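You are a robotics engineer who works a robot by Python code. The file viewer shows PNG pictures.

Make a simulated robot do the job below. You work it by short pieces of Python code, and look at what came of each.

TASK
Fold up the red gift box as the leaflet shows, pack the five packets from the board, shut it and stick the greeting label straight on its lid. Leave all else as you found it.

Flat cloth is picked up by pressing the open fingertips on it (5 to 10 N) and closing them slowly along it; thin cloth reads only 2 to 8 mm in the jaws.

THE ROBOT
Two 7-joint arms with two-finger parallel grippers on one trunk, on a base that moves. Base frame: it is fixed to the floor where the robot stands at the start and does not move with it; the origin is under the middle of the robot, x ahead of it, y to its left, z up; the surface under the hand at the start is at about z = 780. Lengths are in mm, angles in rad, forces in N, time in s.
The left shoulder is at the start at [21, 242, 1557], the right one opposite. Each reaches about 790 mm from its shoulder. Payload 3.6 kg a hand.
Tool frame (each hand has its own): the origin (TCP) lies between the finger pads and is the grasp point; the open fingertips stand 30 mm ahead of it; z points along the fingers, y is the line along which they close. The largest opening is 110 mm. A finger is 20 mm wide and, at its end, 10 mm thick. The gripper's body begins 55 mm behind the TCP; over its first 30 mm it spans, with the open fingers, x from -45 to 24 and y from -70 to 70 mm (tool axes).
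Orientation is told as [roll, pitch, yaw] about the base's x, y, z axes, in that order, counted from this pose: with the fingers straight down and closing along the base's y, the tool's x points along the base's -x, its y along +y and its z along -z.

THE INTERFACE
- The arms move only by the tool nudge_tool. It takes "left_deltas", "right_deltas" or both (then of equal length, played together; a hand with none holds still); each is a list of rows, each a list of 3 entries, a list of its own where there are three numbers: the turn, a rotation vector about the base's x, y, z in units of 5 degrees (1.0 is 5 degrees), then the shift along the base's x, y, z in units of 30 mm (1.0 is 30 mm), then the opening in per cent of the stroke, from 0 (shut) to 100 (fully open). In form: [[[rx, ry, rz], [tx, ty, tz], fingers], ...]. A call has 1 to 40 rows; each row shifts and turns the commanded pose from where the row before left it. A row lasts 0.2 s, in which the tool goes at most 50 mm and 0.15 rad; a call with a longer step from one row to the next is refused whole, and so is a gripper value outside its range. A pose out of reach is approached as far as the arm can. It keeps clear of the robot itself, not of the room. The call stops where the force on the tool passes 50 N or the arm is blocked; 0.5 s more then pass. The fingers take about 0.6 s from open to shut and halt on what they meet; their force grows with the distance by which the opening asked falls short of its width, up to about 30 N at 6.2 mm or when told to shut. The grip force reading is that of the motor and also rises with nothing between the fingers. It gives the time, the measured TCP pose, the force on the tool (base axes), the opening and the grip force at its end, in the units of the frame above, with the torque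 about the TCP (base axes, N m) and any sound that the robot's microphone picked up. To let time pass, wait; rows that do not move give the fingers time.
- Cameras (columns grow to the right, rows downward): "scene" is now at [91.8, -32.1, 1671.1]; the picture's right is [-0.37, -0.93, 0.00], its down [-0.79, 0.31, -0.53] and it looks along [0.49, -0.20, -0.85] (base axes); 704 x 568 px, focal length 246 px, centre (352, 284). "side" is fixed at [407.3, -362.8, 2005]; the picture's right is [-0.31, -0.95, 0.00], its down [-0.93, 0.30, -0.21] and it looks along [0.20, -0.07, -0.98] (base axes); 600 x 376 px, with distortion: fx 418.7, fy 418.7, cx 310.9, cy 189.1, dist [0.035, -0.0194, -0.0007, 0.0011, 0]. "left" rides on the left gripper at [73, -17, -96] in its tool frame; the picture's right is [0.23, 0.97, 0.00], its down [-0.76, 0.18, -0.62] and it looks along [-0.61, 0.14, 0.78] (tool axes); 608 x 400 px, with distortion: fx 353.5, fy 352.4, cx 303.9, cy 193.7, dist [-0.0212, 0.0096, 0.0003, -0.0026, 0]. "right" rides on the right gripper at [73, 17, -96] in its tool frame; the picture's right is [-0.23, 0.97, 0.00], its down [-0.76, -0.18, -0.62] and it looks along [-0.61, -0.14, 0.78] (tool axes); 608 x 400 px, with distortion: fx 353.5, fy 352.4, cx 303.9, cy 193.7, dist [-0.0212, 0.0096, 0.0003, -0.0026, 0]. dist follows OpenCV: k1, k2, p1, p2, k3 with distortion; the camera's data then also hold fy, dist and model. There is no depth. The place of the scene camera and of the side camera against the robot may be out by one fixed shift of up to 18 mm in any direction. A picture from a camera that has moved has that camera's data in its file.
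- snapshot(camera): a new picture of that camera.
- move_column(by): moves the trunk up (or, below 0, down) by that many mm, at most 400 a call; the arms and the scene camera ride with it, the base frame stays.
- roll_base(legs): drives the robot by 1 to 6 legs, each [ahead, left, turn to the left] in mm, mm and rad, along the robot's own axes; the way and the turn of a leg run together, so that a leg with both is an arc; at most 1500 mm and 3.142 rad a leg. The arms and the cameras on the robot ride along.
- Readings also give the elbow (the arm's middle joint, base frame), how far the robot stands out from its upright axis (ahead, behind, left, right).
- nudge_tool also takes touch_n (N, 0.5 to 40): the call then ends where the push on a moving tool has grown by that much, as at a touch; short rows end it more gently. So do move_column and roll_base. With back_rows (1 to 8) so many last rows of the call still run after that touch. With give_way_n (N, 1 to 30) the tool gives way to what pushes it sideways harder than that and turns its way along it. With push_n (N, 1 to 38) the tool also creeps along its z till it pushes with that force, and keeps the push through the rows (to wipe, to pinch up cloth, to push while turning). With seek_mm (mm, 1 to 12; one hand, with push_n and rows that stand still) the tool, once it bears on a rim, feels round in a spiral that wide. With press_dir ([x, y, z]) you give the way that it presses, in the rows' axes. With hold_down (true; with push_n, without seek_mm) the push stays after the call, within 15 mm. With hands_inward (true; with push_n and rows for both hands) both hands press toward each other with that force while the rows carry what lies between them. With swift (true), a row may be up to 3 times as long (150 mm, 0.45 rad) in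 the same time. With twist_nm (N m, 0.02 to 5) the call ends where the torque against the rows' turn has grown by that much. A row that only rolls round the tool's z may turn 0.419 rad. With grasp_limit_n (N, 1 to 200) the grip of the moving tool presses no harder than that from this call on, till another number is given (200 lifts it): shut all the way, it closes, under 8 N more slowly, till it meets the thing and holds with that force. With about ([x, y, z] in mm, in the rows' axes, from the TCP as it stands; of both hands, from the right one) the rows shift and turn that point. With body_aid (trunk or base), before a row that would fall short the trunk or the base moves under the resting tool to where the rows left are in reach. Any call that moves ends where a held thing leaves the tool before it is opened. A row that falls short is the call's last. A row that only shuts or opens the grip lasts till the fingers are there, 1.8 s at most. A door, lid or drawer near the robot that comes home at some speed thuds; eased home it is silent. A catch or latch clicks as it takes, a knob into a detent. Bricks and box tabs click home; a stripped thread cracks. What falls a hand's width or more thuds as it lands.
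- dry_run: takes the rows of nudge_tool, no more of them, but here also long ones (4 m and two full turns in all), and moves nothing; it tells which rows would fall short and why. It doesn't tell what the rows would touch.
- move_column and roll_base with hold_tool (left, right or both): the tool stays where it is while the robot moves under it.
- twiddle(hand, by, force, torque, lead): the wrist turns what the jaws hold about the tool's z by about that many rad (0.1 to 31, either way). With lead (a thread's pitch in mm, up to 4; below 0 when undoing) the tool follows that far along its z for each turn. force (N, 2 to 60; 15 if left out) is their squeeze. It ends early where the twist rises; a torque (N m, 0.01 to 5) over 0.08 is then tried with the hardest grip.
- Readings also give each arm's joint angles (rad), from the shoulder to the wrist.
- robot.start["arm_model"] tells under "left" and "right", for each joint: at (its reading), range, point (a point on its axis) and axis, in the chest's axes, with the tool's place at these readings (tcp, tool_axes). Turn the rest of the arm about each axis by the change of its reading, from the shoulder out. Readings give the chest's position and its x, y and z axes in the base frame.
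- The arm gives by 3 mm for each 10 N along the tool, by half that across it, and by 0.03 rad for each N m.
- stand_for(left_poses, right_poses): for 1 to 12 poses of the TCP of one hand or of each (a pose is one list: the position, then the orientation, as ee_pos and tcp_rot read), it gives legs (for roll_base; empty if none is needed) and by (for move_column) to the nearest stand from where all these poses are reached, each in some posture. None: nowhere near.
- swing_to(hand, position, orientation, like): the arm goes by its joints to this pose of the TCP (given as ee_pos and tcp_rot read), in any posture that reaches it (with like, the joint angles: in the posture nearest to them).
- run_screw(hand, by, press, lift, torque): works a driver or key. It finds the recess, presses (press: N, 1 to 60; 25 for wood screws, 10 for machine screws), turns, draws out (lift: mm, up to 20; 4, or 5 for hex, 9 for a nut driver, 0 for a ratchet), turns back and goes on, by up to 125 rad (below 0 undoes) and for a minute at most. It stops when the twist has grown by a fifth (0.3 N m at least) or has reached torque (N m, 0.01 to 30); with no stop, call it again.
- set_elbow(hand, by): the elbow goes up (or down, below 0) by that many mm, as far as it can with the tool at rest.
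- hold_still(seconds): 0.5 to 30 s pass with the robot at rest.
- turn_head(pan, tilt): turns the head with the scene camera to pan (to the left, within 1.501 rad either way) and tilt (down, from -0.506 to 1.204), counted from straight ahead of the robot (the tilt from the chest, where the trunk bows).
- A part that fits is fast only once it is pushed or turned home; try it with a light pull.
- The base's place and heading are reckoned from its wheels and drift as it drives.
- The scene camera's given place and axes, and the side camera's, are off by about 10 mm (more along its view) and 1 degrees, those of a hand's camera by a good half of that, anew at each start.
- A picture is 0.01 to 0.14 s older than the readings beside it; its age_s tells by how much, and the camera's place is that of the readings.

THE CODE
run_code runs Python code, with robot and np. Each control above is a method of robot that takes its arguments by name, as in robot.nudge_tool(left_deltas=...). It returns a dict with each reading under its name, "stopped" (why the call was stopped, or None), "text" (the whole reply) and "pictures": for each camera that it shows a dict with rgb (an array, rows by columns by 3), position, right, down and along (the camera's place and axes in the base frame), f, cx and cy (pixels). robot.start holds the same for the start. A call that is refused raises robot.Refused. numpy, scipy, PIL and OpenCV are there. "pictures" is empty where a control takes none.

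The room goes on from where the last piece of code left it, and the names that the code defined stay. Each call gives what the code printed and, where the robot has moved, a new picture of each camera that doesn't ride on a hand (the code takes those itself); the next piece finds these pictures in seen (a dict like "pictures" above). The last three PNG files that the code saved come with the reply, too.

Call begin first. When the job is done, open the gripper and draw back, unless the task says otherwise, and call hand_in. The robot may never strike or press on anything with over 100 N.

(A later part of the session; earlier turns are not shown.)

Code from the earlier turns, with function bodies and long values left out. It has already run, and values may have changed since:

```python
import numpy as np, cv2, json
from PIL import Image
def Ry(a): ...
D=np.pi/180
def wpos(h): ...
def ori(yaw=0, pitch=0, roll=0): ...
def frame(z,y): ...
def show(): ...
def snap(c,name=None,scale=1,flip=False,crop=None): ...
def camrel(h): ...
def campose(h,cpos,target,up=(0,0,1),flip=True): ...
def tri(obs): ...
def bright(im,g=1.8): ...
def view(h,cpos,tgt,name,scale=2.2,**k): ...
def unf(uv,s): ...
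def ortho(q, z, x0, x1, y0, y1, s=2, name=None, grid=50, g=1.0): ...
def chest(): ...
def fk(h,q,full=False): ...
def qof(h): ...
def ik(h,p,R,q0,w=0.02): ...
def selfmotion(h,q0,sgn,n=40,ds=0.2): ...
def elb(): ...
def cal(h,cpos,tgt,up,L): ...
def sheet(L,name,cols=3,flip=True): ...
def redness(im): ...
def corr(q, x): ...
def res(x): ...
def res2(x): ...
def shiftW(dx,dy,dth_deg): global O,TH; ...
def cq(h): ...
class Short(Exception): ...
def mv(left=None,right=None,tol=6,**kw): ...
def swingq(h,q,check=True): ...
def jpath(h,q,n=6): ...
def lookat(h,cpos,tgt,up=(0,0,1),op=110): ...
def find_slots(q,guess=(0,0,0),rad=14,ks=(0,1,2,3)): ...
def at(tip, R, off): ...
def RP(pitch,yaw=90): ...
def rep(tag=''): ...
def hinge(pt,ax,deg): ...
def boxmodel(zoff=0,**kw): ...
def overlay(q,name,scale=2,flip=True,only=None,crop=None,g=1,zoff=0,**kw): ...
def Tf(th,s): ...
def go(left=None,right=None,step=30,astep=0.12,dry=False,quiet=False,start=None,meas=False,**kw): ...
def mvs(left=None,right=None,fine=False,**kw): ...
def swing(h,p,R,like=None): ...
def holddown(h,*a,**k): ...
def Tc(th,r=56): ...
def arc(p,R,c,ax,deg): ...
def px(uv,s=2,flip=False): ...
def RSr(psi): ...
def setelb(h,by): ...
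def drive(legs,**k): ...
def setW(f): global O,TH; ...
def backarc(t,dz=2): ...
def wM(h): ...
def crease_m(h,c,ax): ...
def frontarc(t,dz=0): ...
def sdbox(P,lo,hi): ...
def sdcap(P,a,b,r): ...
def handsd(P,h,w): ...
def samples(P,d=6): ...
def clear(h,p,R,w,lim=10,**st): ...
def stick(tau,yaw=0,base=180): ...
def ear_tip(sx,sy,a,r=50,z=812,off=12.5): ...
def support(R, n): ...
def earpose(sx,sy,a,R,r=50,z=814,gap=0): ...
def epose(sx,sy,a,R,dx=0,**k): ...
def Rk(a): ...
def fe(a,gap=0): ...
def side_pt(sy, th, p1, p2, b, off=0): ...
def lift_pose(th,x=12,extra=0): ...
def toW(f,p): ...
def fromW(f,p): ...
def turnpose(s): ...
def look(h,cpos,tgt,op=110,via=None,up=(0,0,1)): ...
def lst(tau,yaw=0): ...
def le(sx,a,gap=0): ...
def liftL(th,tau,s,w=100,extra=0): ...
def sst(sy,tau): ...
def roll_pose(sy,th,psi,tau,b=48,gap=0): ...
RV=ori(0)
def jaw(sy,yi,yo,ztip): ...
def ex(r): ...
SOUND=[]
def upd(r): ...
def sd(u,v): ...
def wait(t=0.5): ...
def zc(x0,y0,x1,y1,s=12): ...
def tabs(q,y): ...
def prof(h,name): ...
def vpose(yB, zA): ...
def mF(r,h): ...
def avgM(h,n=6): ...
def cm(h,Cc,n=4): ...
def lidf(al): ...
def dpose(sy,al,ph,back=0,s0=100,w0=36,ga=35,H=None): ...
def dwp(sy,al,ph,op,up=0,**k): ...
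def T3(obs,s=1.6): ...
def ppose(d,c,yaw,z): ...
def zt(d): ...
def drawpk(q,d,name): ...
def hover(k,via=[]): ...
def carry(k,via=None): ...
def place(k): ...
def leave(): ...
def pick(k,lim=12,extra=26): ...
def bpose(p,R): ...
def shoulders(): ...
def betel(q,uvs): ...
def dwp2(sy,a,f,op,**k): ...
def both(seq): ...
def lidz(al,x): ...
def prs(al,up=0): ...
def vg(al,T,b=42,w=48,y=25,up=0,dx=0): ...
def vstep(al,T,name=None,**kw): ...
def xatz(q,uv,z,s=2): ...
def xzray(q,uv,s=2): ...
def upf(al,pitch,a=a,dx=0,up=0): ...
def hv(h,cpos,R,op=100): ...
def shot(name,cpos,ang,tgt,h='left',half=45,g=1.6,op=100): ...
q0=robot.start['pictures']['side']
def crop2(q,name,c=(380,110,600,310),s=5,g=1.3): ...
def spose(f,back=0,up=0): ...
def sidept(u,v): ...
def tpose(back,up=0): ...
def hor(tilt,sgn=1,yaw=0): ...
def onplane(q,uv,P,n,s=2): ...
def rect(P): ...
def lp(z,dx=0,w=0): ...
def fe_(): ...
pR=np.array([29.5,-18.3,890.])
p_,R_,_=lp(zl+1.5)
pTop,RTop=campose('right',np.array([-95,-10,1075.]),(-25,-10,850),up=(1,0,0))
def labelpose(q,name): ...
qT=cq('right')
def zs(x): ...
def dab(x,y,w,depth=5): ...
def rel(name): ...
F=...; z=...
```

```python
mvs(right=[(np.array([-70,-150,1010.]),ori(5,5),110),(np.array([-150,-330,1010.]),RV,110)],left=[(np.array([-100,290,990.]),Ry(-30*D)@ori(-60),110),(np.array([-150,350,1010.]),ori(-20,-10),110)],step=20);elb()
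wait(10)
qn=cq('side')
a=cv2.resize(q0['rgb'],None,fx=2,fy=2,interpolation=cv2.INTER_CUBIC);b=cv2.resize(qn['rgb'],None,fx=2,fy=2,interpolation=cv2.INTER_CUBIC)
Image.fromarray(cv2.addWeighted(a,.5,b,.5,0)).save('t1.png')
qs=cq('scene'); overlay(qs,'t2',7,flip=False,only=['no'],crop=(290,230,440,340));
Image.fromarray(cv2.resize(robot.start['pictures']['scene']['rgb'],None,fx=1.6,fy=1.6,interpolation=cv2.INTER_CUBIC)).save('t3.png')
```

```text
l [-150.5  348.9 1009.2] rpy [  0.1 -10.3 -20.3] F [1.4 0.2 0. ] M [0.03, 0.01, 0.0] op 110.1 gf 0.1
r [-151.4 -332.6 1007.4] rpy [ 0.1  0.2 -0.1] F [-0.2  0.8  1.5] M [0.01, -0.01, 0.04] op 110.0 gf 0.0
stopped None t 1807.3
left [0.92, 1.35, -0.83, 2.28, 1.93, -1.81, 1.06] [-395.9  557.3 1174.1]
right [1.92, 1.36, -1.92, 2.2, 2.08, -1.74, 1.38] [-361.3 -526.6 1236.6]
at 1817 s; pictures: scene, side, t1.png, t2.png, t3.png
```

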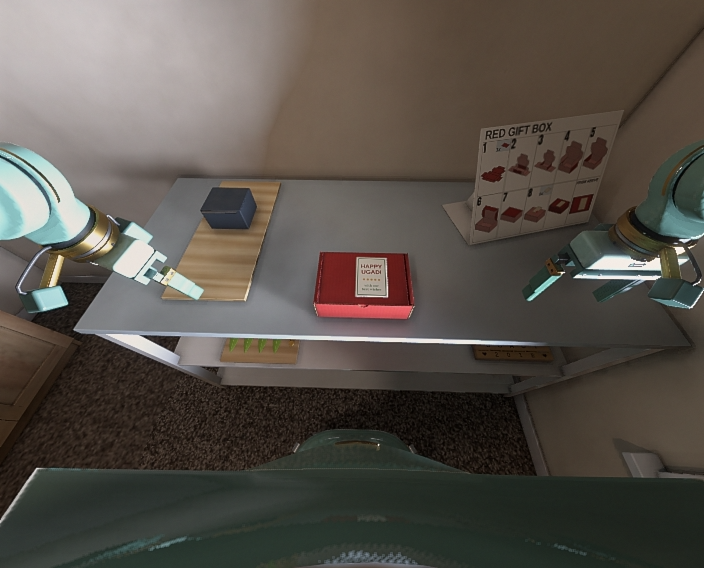

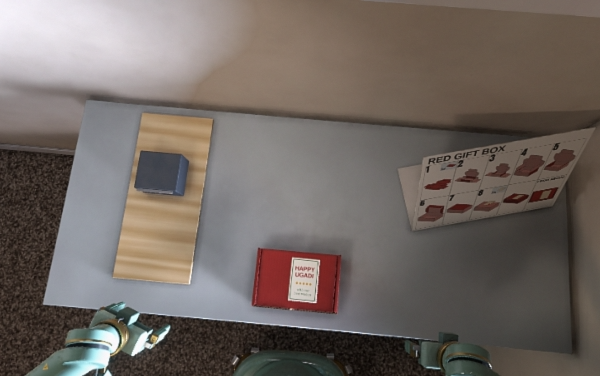

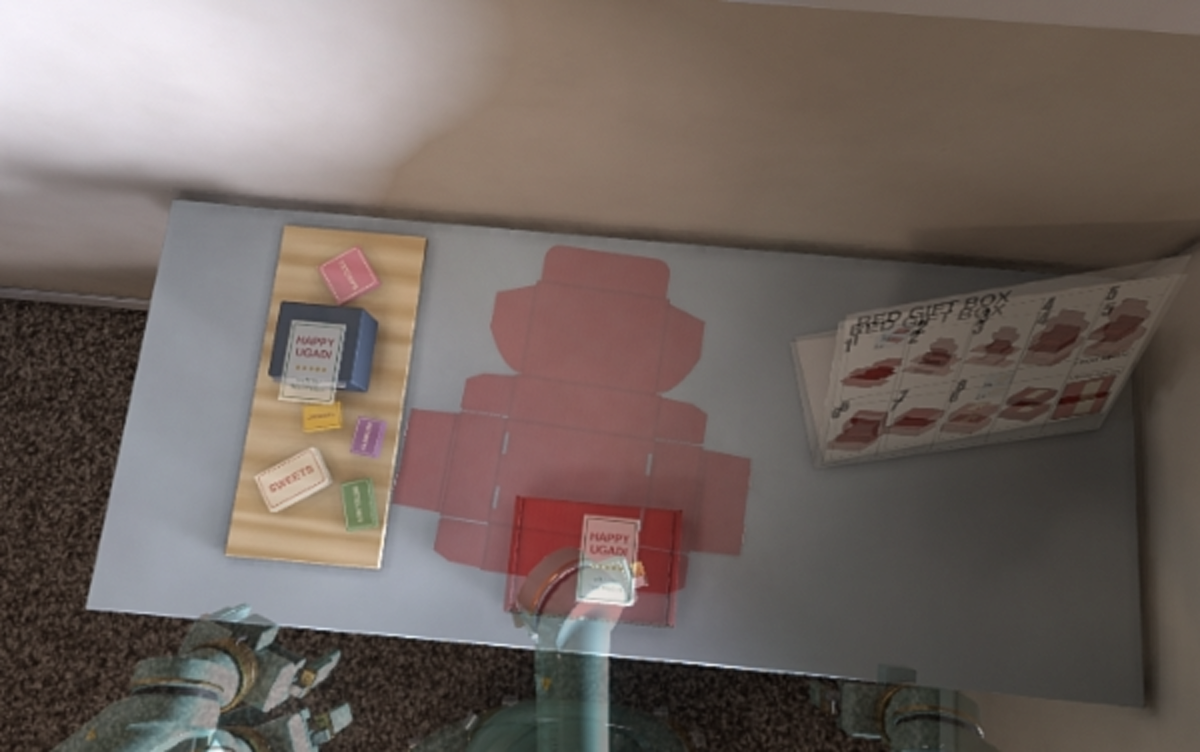

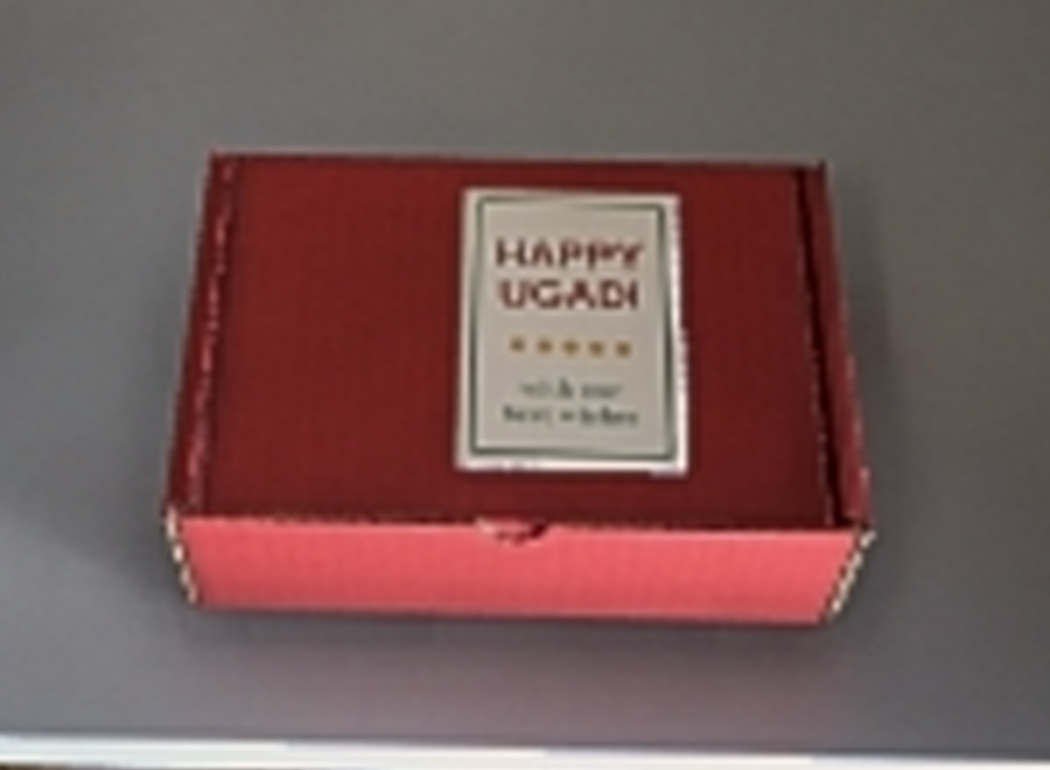

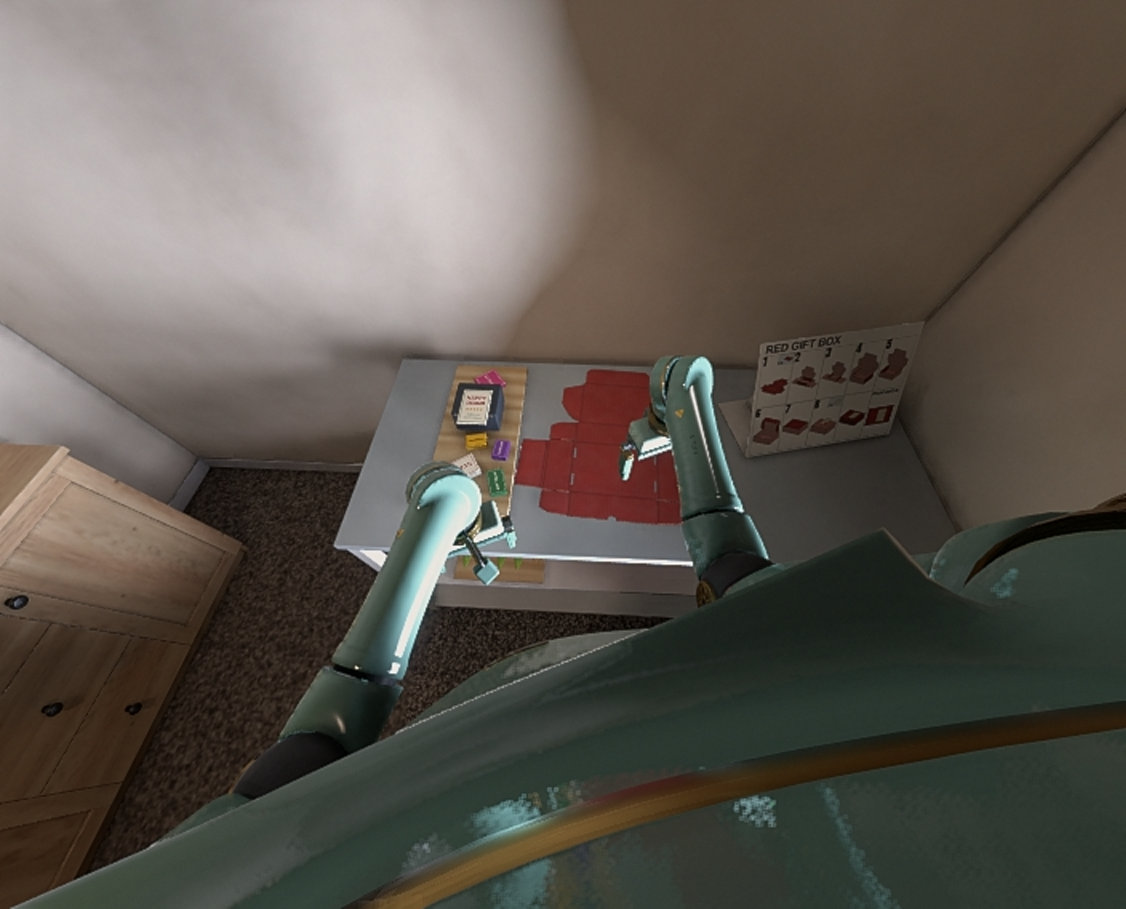

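Request:
hand_in()

```text
Handed in.
```

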